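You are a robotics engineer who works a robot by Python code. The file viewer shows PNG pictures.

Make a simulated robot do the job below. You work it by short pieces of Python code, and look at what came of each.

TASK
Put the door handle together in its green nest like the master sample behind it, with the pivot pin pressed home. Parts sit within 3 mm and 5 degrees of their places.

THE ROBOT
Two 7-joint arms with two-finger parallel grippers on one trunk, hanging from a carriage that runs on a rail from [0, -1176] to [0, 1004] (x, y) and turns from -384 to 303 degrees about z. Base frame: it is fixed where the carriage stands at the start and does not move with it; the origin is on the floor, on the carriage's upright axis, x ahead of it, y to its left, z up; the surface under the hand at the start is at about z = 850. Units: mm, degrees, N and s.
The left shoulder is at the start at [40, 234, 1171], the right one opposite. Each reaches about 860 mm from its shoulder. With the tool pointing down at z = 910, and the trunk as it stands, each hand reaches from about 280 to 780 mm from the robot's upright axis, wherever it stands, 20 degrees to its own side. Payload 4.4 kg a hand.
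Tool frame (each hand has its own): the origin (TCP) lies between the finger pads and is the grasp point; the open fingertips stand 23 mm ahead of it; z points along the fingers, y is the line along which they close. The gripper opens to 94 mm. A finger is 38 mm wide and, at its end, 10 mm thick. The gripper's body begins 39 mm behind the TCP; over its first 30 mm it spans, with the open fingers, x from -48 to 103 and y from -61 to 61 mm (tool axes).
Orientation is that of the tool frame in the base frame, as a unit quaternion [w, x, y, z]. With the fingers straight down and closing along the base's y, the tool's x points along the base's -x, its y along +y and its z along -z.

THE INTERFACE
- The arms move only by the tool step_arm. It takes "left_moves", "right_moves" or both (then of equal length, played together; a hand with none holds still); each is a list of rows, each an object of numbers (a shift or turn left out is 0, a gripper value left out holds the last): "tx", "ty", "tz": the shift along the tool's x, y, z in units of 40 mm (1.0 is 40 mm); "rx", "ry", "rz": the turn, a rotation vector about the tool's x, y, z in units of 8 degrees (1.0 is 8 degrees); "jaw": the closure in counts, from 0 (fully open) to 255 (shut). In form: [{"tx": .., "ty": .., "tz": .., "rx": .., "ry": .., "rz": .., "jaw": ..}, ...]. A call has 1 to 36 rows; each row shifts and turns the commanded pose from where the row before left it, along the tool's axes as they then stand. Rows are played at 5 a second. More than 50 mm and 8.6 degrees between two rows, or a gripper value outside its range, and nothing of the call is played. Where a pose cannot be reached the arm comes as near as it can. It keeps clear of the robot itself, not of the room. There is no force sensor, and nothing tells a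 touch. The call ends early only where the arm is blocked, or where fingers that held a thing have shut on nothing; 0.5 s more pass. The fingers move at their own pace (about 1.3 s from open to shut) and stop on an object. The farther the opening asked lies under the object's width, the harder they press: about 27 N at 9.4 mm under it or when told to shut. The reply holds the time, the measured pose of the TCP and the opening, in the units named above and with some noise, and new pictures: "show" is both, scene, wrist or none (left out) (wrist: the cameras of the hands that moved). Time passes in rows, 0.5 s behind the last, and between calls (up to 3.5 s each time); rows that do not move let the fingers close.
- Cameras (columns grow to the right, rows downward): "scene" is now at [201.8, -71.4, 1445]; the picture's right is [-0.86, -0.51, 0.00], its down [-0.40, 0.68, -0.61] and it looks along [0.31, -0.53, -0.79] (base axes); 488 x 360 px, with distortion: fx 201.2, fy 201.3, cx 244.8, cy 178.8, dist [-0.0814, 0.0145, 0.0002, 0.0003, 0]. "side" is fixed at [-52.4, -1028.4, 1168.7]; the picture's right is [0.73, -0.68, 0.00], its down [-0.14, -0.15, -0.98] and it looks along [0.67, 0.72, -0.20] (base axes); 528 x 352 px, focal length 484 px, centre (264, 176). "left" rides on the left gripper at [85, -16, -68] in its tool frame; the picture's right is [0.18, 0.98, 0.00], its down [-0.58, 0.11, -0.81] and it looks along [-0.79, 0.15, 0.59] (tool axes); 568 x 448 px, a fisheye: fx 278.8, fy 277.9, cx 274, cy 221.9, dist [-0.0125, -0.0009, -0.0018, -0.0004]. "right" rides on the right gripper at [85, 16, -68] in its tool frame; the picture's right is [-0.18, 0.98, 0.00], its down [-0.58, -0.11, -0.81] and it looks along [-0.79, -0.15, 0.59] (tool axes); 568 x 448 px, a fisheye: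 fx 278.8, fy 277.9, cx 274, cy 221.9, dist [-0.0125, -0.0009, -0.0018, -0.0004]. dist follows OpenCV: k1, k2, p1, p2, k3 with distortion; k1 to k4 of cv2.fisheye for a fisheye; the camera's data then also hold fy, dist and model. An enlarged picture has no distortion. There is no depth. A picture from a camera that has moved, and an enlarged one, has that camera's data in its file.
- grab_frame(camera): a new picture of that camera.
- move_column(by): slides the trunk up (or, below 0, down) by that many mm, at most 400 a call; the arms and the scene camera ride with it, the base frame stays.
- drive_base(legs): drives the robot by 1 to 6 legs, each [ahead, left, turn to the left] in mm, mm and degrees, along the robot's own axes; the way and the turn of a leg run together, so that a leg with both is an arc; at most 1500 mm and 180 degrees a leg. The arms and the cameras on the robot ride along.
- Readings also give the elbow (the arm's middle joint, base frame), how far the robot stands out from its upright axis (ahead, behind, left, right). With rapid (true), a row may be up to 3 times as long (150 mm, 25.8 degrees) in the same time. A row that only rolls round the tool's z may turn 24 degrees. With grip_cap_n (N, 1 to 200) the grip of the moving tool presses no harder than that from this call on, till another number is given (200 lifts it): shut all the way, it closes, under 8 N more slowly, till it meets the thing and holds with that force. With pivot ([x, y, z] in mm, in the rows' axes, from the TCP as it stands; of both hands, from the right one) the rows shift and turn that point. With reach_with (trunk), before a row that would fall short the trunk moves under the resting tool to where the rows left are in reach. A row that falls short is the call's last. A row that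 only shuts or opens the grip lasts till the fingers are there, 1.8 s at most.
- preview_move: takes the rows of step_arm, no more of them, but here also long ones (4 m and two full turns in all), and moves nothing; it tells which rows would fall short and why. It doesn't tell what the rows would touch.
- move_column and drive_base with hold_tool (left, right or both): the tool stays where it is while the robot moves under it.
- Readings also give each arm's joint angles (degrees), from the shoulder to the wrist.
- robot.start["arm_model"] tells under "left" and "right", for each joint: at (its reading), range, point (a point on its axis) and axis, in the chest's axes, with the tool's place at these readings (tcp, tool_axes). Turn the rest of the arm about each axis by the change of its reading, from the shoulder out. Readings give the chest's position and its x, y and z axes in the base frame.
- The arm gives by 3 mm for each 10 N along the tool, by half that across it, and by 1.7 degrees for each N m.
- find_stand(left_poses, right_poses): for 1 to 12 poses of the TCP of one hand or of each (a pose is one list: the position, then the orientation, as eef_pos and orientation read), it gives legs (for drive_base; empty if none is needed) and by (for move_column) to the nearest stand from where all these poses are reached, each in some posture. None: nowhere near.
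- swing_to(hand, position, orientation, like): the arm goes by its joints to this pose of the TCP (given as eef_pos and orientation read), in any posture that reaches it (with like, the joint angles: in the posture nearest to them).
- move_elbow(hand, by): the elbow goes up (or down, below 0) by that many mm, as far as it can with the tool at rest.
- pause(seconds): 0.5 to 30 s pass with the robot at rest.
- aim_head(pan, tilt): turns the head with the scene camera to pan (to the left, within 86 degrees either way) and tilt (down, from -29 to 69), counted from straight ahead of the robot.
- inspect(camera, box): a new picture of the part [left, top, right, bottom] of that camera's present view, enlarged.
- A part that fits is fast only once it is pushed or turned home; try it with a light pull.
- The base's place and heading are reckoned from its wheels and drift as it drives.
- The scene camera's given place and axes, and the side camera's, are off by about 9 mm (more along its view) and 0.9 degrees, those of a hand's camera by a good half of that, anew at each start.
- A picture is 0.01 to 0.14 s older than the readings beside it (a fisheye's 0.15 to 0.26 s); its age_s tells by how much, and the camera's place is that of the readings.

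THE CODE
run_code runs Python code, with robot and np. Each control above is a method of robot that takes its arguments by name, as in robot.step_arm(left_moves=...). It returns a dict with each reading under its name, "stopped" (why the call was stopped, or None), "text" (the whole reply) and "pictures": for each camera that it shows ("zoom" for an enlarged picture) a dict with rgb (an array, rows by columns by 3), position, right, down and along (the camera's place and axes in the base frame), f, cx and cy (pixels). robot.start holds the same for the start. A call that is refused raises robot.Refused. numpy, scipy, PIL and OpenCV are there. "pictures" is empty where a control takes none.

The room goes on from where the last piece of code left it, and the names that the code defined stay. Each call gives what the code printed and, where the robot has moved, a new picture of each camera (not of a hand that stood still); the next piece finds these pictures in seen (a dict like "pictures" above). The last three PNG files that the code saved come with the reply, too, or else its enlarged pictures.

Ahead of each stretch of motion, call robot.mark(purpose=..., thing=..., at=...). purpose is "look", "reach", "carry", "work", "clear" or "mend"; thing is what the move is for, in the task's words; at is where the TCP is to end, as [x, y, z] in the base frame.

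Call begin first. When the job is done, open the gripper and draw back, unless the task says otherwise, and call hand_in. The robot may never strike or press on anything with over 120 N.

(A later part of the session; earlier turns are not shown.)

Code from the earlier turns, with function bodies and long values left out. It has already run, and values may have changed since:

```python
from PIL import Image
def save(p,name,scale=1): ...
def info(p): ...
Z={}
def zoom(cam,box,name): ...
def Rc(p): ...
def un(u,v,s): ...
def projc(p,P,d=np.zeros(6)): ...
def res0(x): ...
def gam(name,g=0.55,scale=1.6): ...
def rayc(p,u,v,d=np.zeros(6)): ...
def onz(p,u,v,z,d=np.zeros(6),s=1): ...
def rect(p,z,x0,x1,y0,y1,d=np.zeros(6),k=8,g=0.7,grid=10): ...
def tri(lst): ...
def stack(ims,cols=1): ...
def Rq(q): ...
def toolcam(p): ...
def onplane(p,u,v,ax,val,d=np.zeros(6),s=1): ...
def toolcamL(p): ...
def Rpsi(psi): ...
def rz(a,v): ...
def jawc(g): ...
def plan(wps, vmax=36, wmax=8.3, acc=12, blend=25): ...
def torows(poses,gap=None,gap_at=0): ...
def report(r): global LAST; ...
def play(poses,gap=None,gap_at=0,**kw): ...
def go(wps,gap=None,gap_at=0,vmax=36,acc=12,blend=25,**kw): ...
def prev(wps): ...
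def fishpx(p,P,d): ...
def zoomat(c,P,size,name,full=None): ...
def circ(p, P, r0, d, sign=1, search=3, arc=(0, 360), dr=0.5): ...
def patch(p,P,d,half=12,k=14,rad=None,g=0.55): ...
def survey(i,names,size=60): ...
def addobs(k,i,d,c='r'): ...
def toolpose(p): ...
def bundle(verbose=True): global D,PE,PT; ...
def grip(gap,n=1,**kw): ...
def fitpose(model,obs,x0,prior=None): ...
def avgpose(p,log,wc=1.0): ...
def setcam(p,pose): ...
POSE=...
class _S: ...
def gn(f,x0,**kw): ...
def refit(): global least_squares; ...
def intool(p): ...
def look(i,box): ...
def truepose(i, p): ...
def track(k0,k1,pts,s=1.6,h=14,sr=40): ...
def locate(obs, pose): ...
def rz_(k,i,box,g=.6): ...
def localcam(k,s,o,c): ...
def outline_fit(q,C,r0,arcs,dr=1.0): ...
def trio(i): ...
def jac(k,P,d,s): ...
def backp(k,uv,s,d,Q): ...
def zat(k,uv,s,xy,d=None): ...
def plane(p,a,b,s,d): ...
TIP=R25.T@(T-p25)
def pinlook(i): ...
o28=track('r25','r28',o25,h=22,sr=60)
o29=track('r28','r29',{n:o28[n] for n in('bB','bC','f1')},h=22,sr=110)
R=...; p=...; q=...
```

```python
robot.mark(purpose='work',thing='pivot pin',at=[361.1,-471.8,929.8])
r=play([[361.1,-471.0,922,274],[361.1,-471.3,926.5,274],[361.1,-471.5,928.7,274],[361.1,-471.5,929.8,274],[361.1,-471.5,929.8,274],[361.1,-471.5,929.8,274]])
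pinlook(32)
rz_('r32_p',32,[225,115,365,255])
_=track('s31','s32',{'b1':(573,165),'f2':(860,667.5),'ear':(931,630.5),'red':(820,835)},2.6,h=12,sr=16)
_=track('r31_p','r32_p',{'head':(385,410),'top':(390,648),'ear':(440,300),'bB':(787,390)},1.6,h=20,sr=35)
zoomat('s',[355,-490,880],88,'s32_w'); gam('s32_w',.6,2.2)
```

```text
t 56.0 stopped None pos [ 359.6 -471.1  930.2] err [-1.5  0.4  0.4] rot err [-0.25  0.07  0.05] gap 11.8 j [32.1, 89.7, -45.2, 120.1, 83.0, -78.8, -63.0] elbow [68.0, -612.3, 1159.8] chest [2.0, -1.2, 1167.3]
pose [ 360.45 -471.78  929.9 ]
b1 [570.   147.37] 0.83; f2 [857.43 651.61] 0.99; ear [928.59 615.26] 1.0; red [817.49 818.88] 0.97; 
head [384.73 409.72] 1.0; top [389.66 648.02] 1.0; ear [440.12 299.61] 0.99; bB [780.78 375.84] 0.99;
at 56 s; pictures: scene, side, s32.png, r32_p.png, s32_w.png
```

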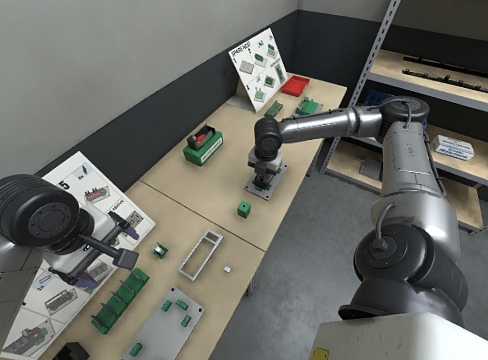

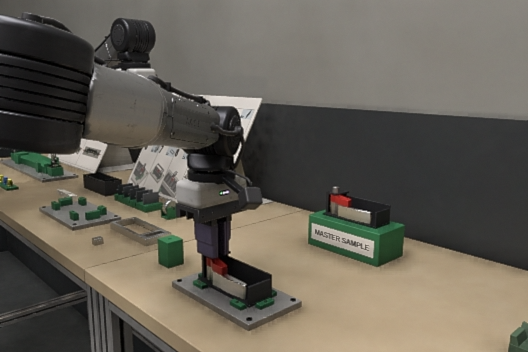

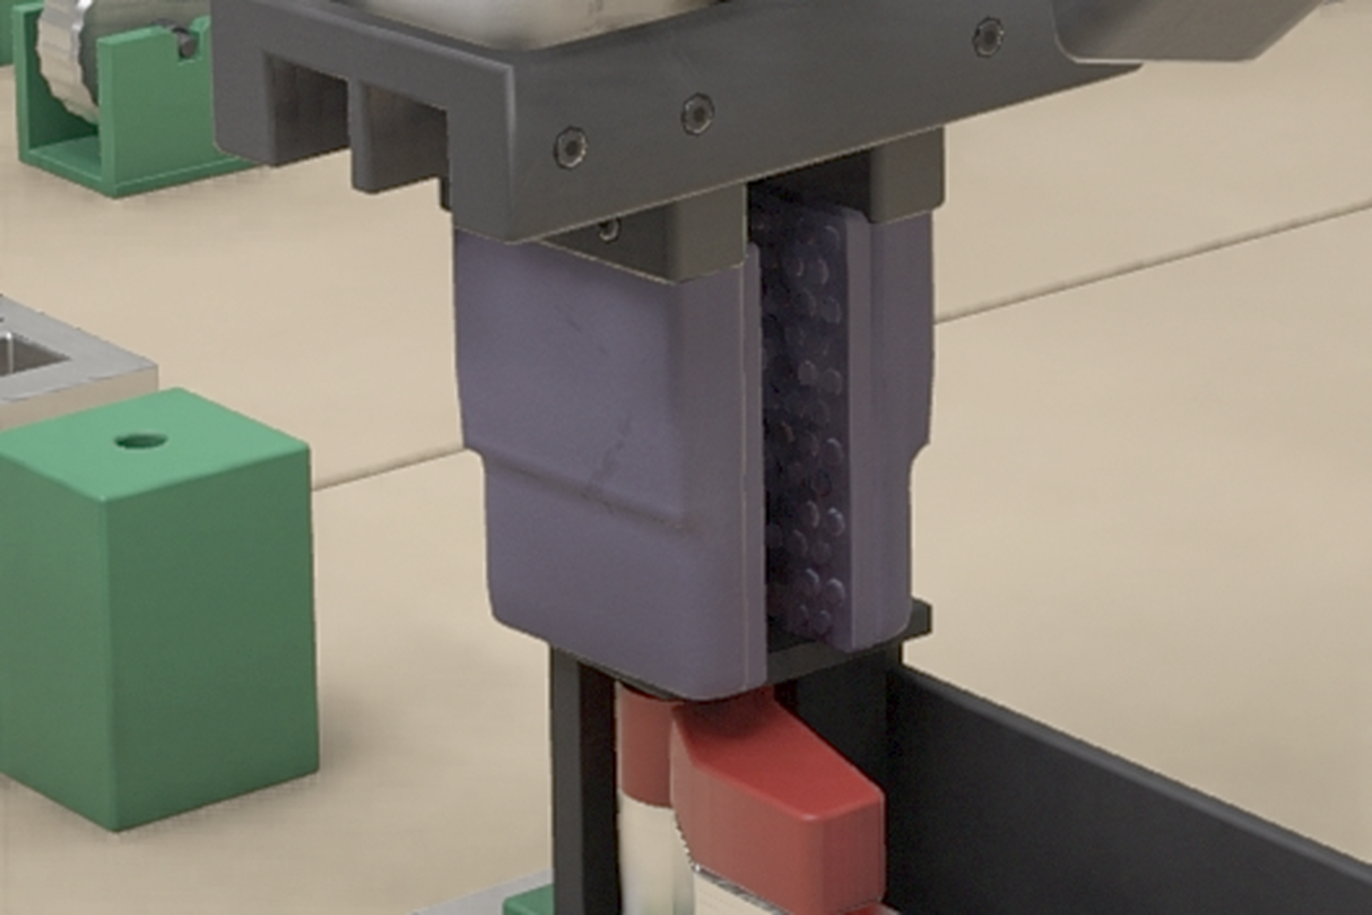

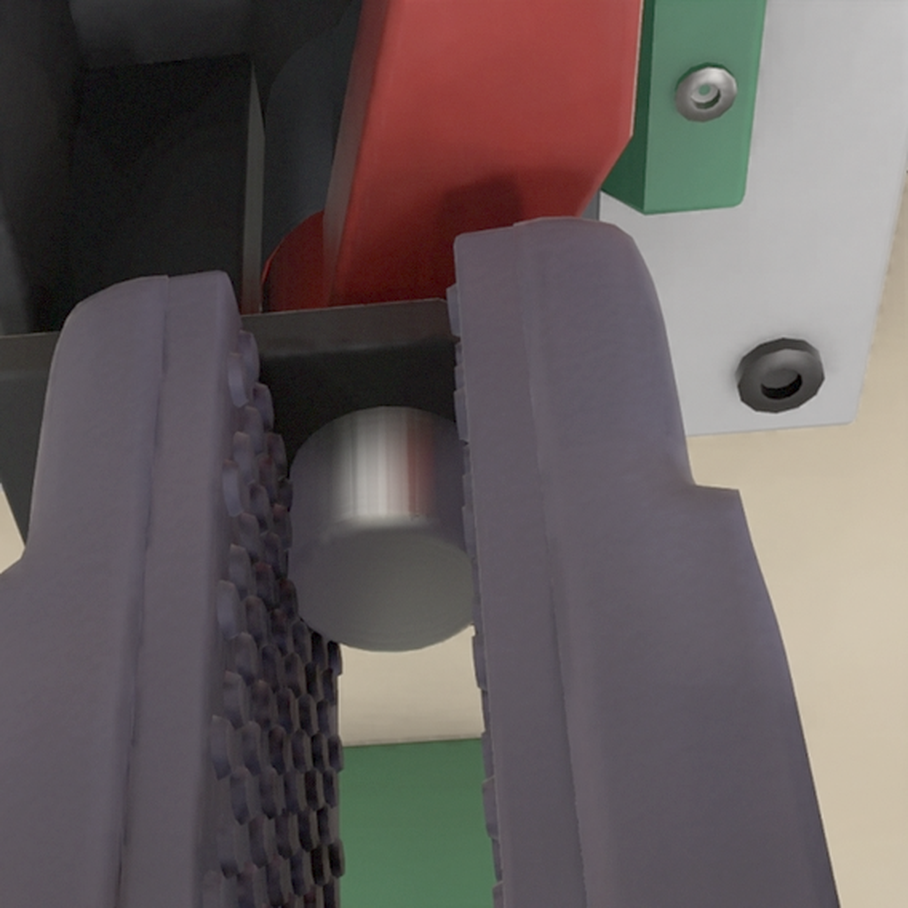

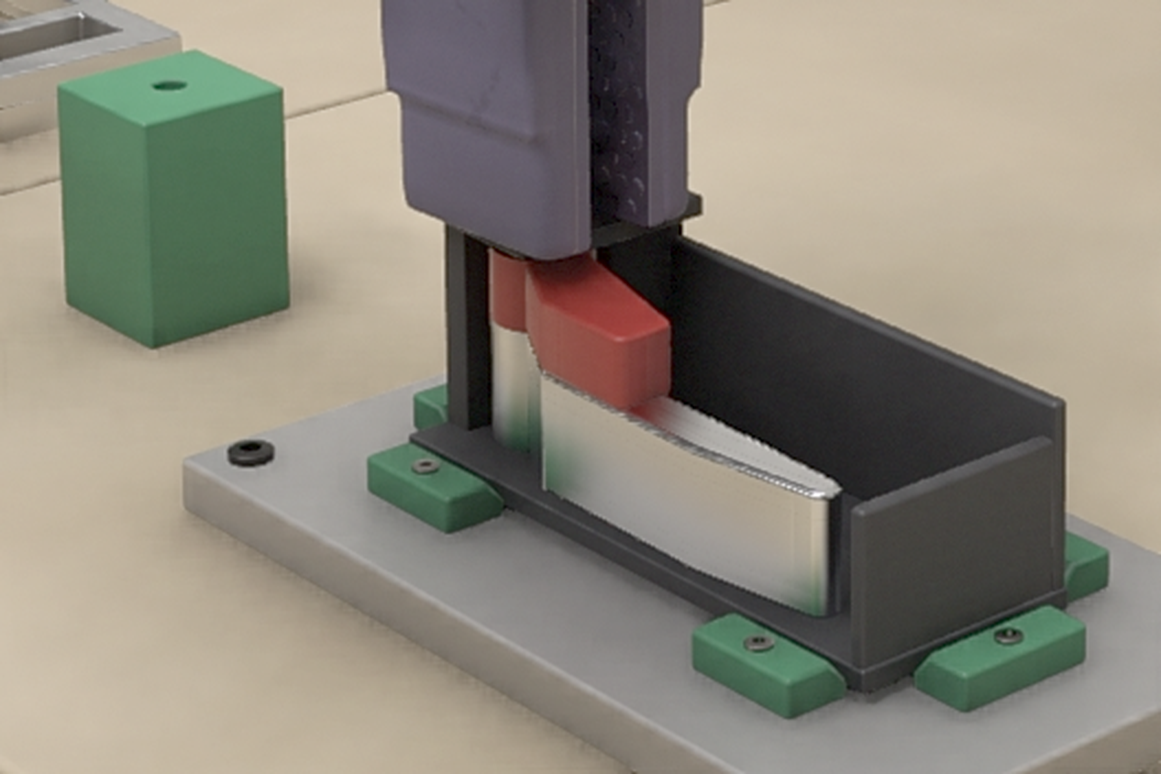

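```python
robot.mark(purpose='work',thing='pivot pin',at=[361.2,-471.5,927.5])
r=play([[361.2,-471.4,928,274],[361.2,-471.4,926.3,274]])
robot.mark(purpose='clear',thing='door handle',at=[350,-460,1060])
grip(32)
ps=plan([[361.2,-471.4,985,274],[350,-460,1060,274]],vmax=34)
r=play(np.r_[ps,ps[-1:]],gap=94,gap_at=2)
zoomat('s',[355,-490,880],88,'s33'); gam('s33',.6,2.2)
_=track('s12','s33',{'wall':(1066,413),'ear':(703,210),'foot':(865,690),'ltip':(832,500)},2.2,h=10,sr=10)
full=robot.grab_frame(camera='right')['pictures']['right']
look(33,[215,0,355,125])
zoomat('c',[361,-505,885],40,'c33'); zoomat('c',[650,-510,935],40,'c33m'); gam('c33',.6,2.5); gam('c33m',.6,2.5)
stack([Image.open('c33.png'),Image.open('c33m.png')],2).save('b.png')
stack([rect(Z['r33'],z,330,400,-595,-440,D['r'],k=7,g=.55) for z in(863,884.4,897.5)]).save('a.png')
Image.open('s33.png').save('c.png')
```

```text
t 56.6 stopped None pos [ 360.3 -471.6  927.9] err [-0.9 -0.2  1.6] rot err [-0.24 -0.09  0.05] gap 11.8 j [31.9, 89.6, -45.3, 120.1, 82.7, -78.6, -63.0] elbow [71.4, -610.3, 1158.6] chest [2.0, -1.2, 1167.3]
t 57.4 stopped None pos [ 360.6 -472.5  928.6] err [-0.6 -1.1  2.3] rot err [-0.24 -0.09  0.05] gap 31.4 j [31.9, 89.8, -45.3, 120.1, 82.8, -78.5, -63.0] elbow [69.0, -610.8, 1158.1] chest [1.8, -1.5, 1167.4]
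t 59.3 stopped None pos [ 349.2 -461.4 1060.1] err [-0.8 -1.4  0.1] rot err [ 0.25 -0.07 -0.11] gap 94.1 j [41.8, 92.6, -33.2, 123.8, 96.5, -95.8, -61.3] elbow [61.2, -608.2, 1181.1] chest [2.0, -1.2, 1167.3]
wall [1065.48  411.11] 1.0; ear [701.82 208.74] 0.98; foot [865.39 688.16] 0.99; ltip [832.07 497.72] 0.98; 
pose [ 349.51 -461.14 1060.36]
at 59 s; pictures: scene, right, side, c33m.png, a.png, c.png
```

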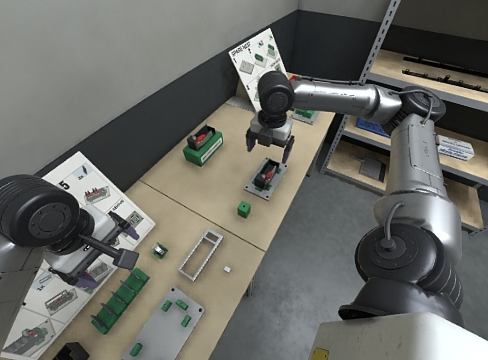

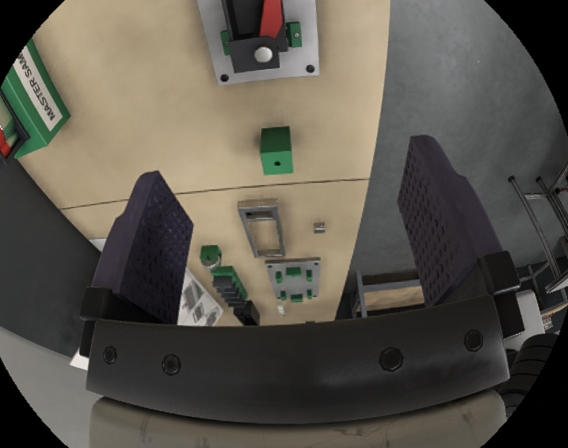

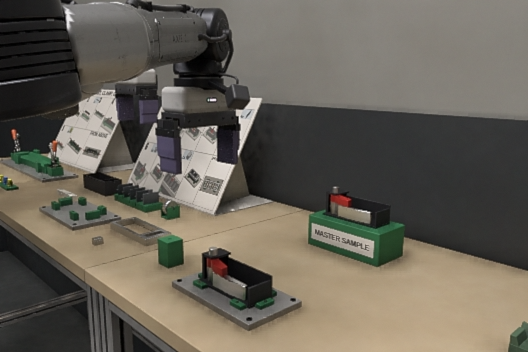

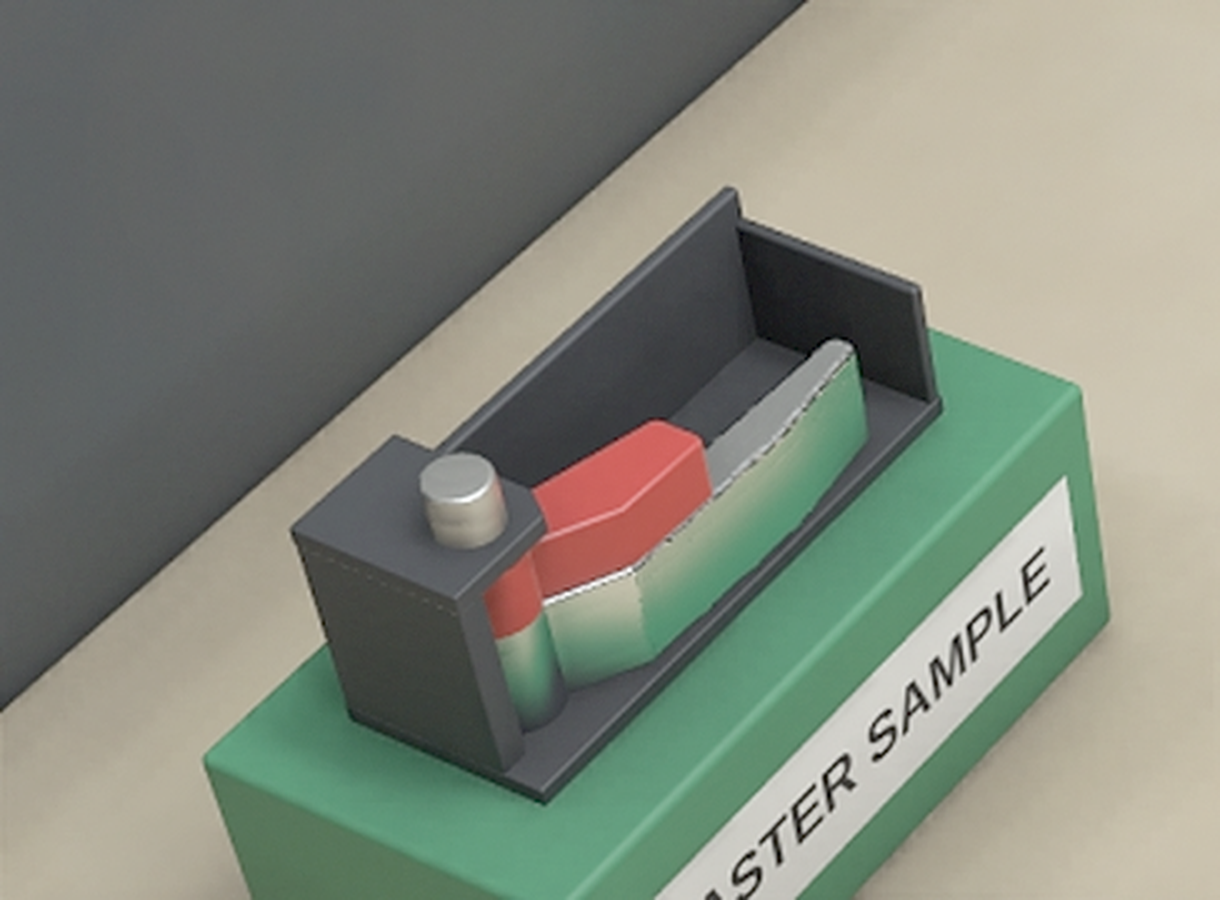

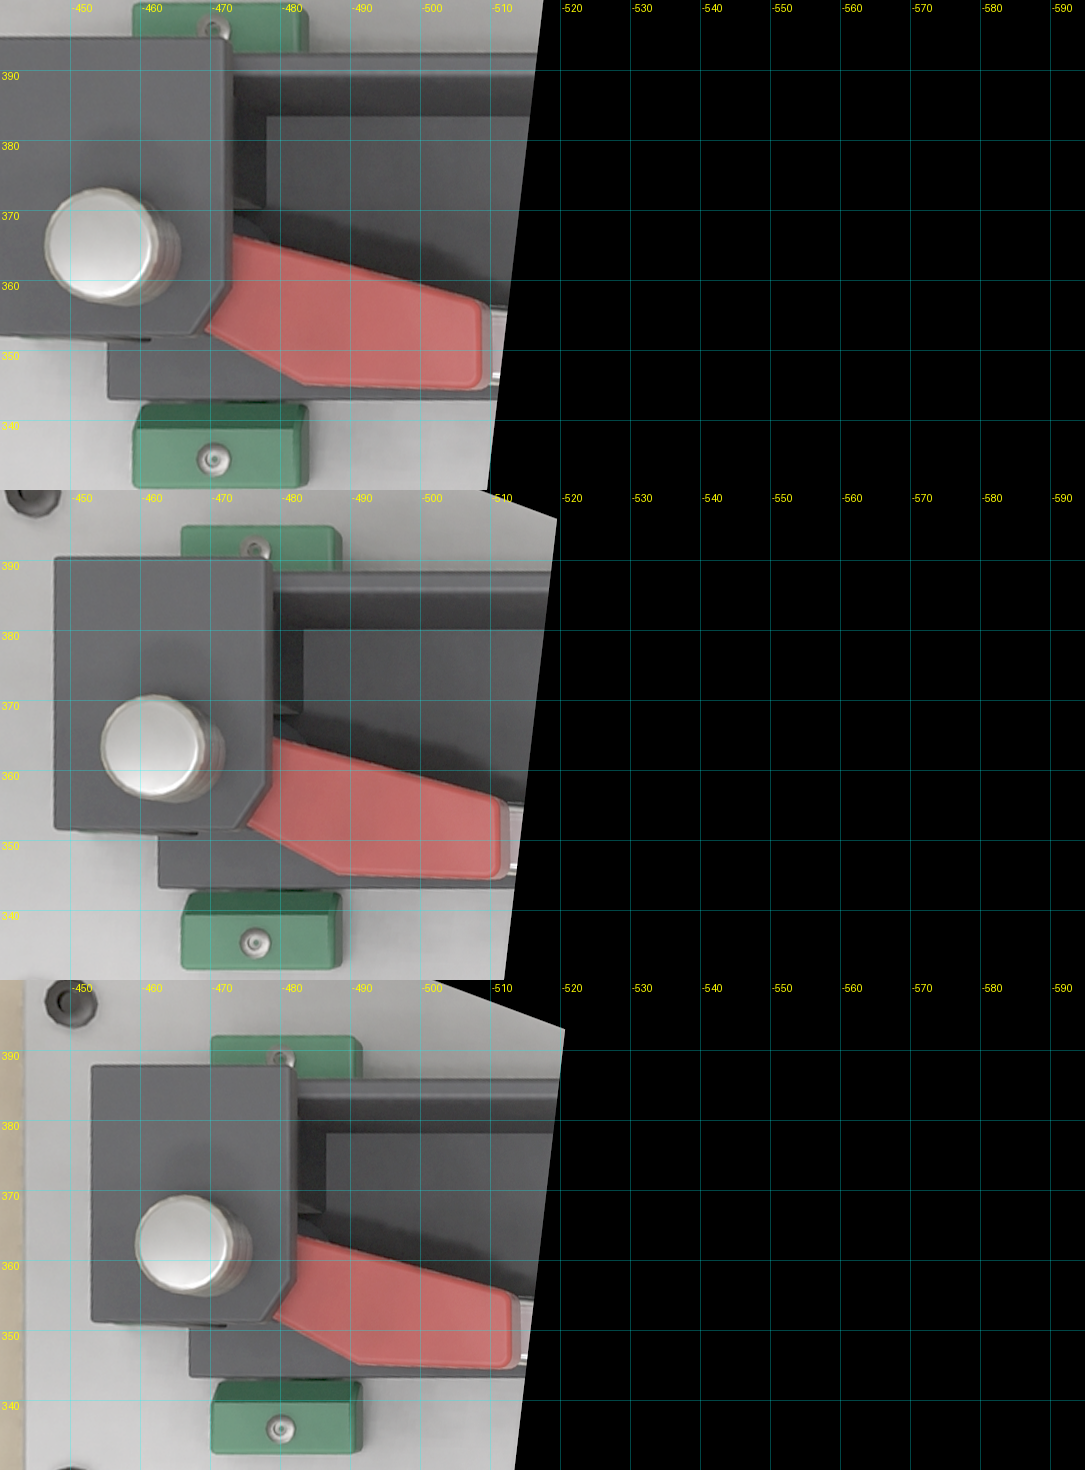

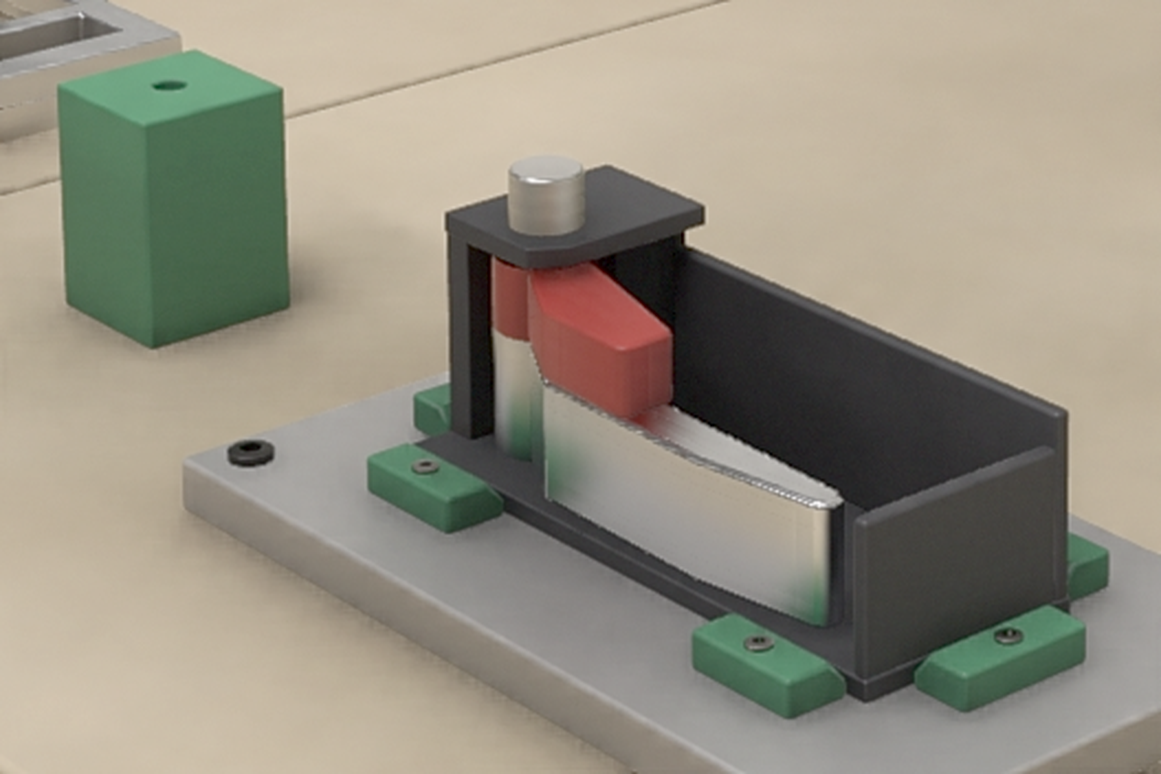

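```python
print('pin top',zat('s33',(546,168),2.2,(360.7,-471.5)),'head foot',zat('s33',(547,235),2.2,(360.7-3.7,-471.5-5)))
ims=[]
for k,(hx,hy,zb) in(('c33',(360.7,-471.5,859.7)),('c33m',(650,-471.4,909.4))):
    ims+=[rect(Z[k],zb+h,hx-30,hx+35,hy-112,hy+22,D['c'],k=7,g=.6) for h in(3.3,24.7,37.8)]
stack([ims[i] for i in(0,3,1,4,2,5)],2).save('a.png')
```

```text
pin top [ 361.01 -471.73  912.84] head foot [ 357.29 -476.72  903.14]
at 59 s; pictures: a.png
```

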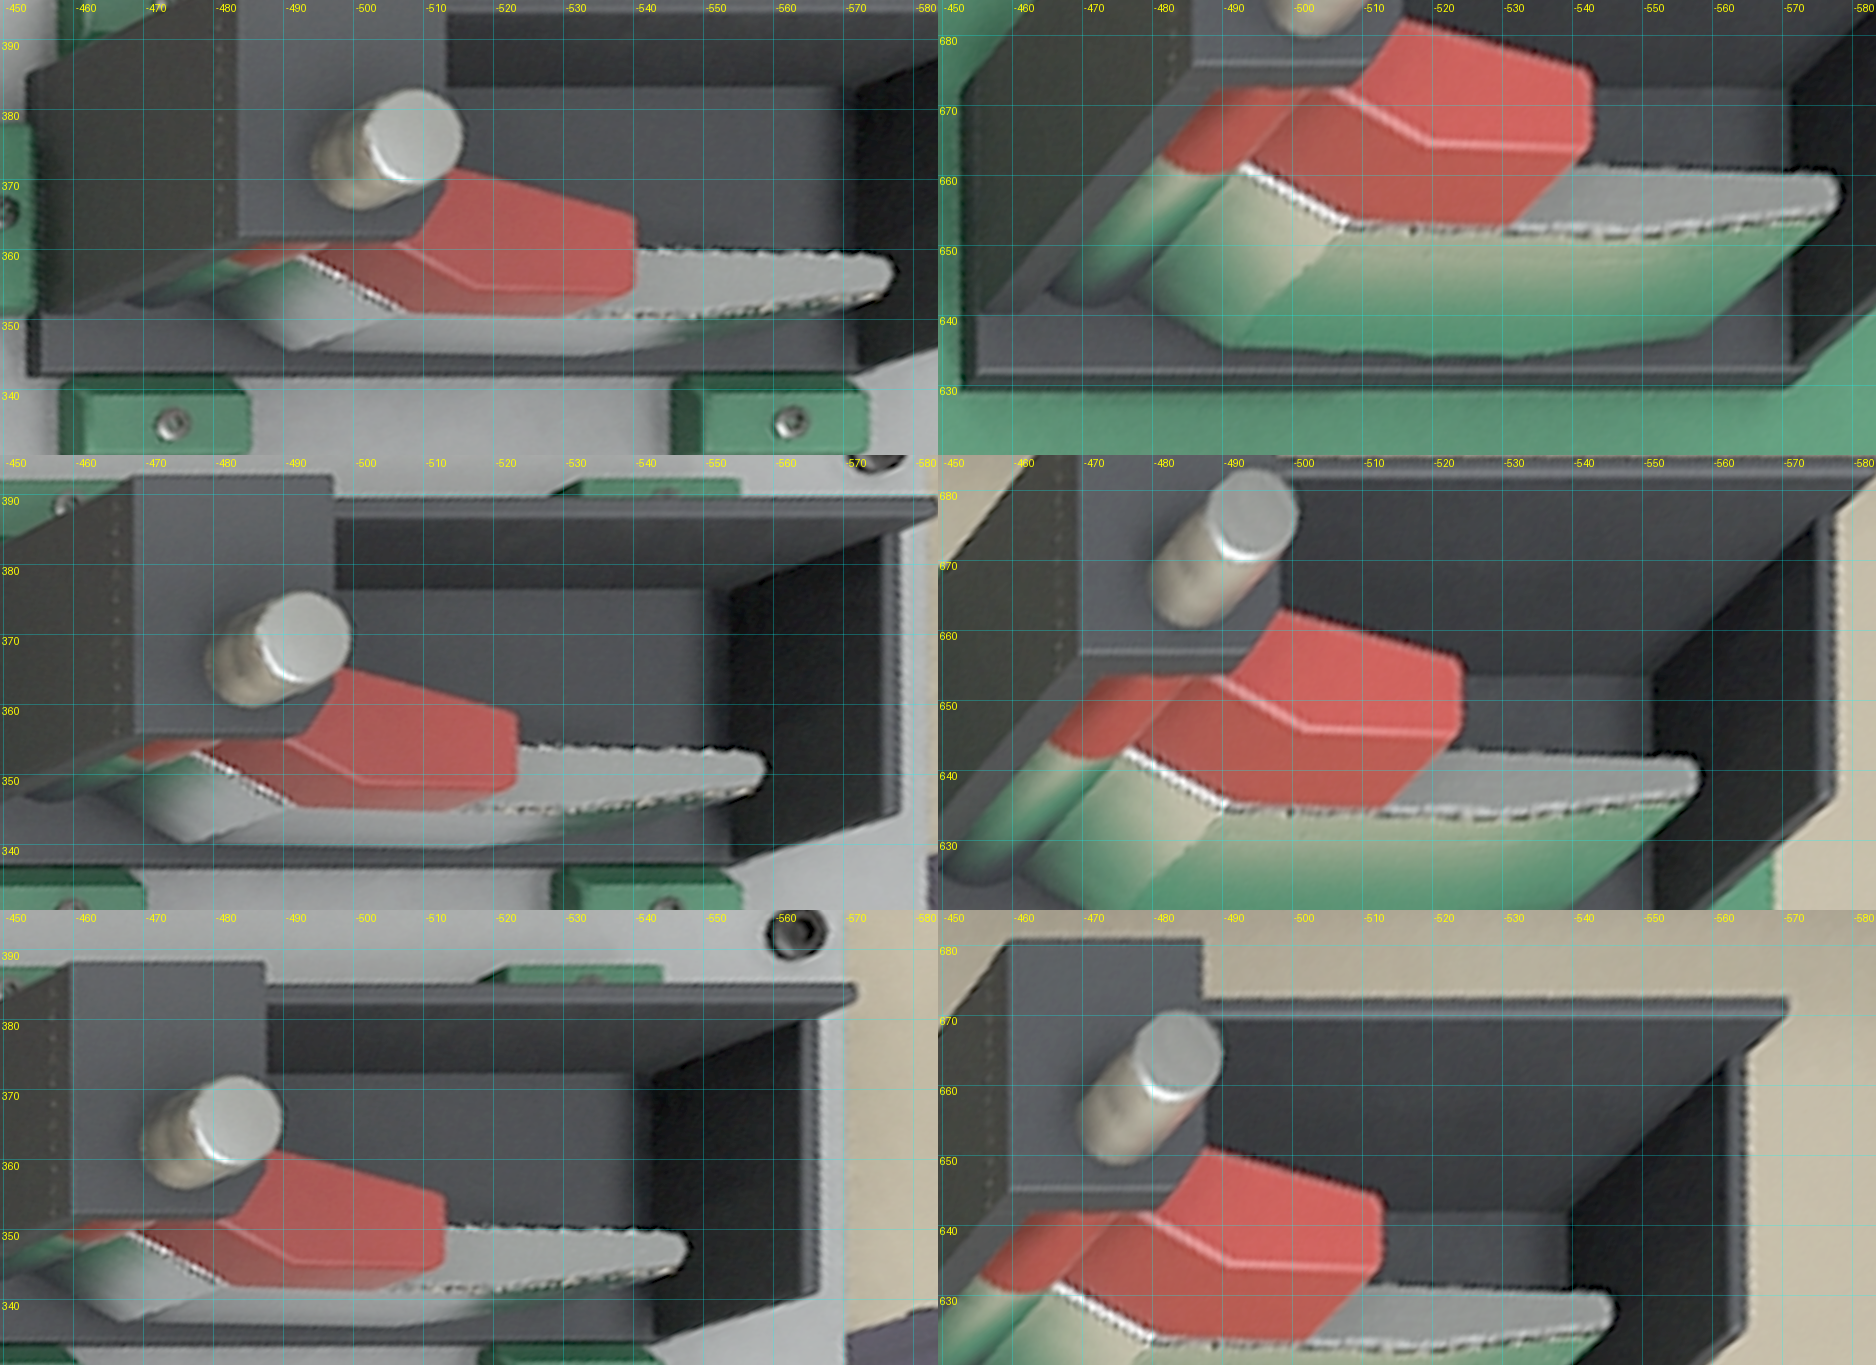

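Request:
hand_in()

```text
Handed in.
```

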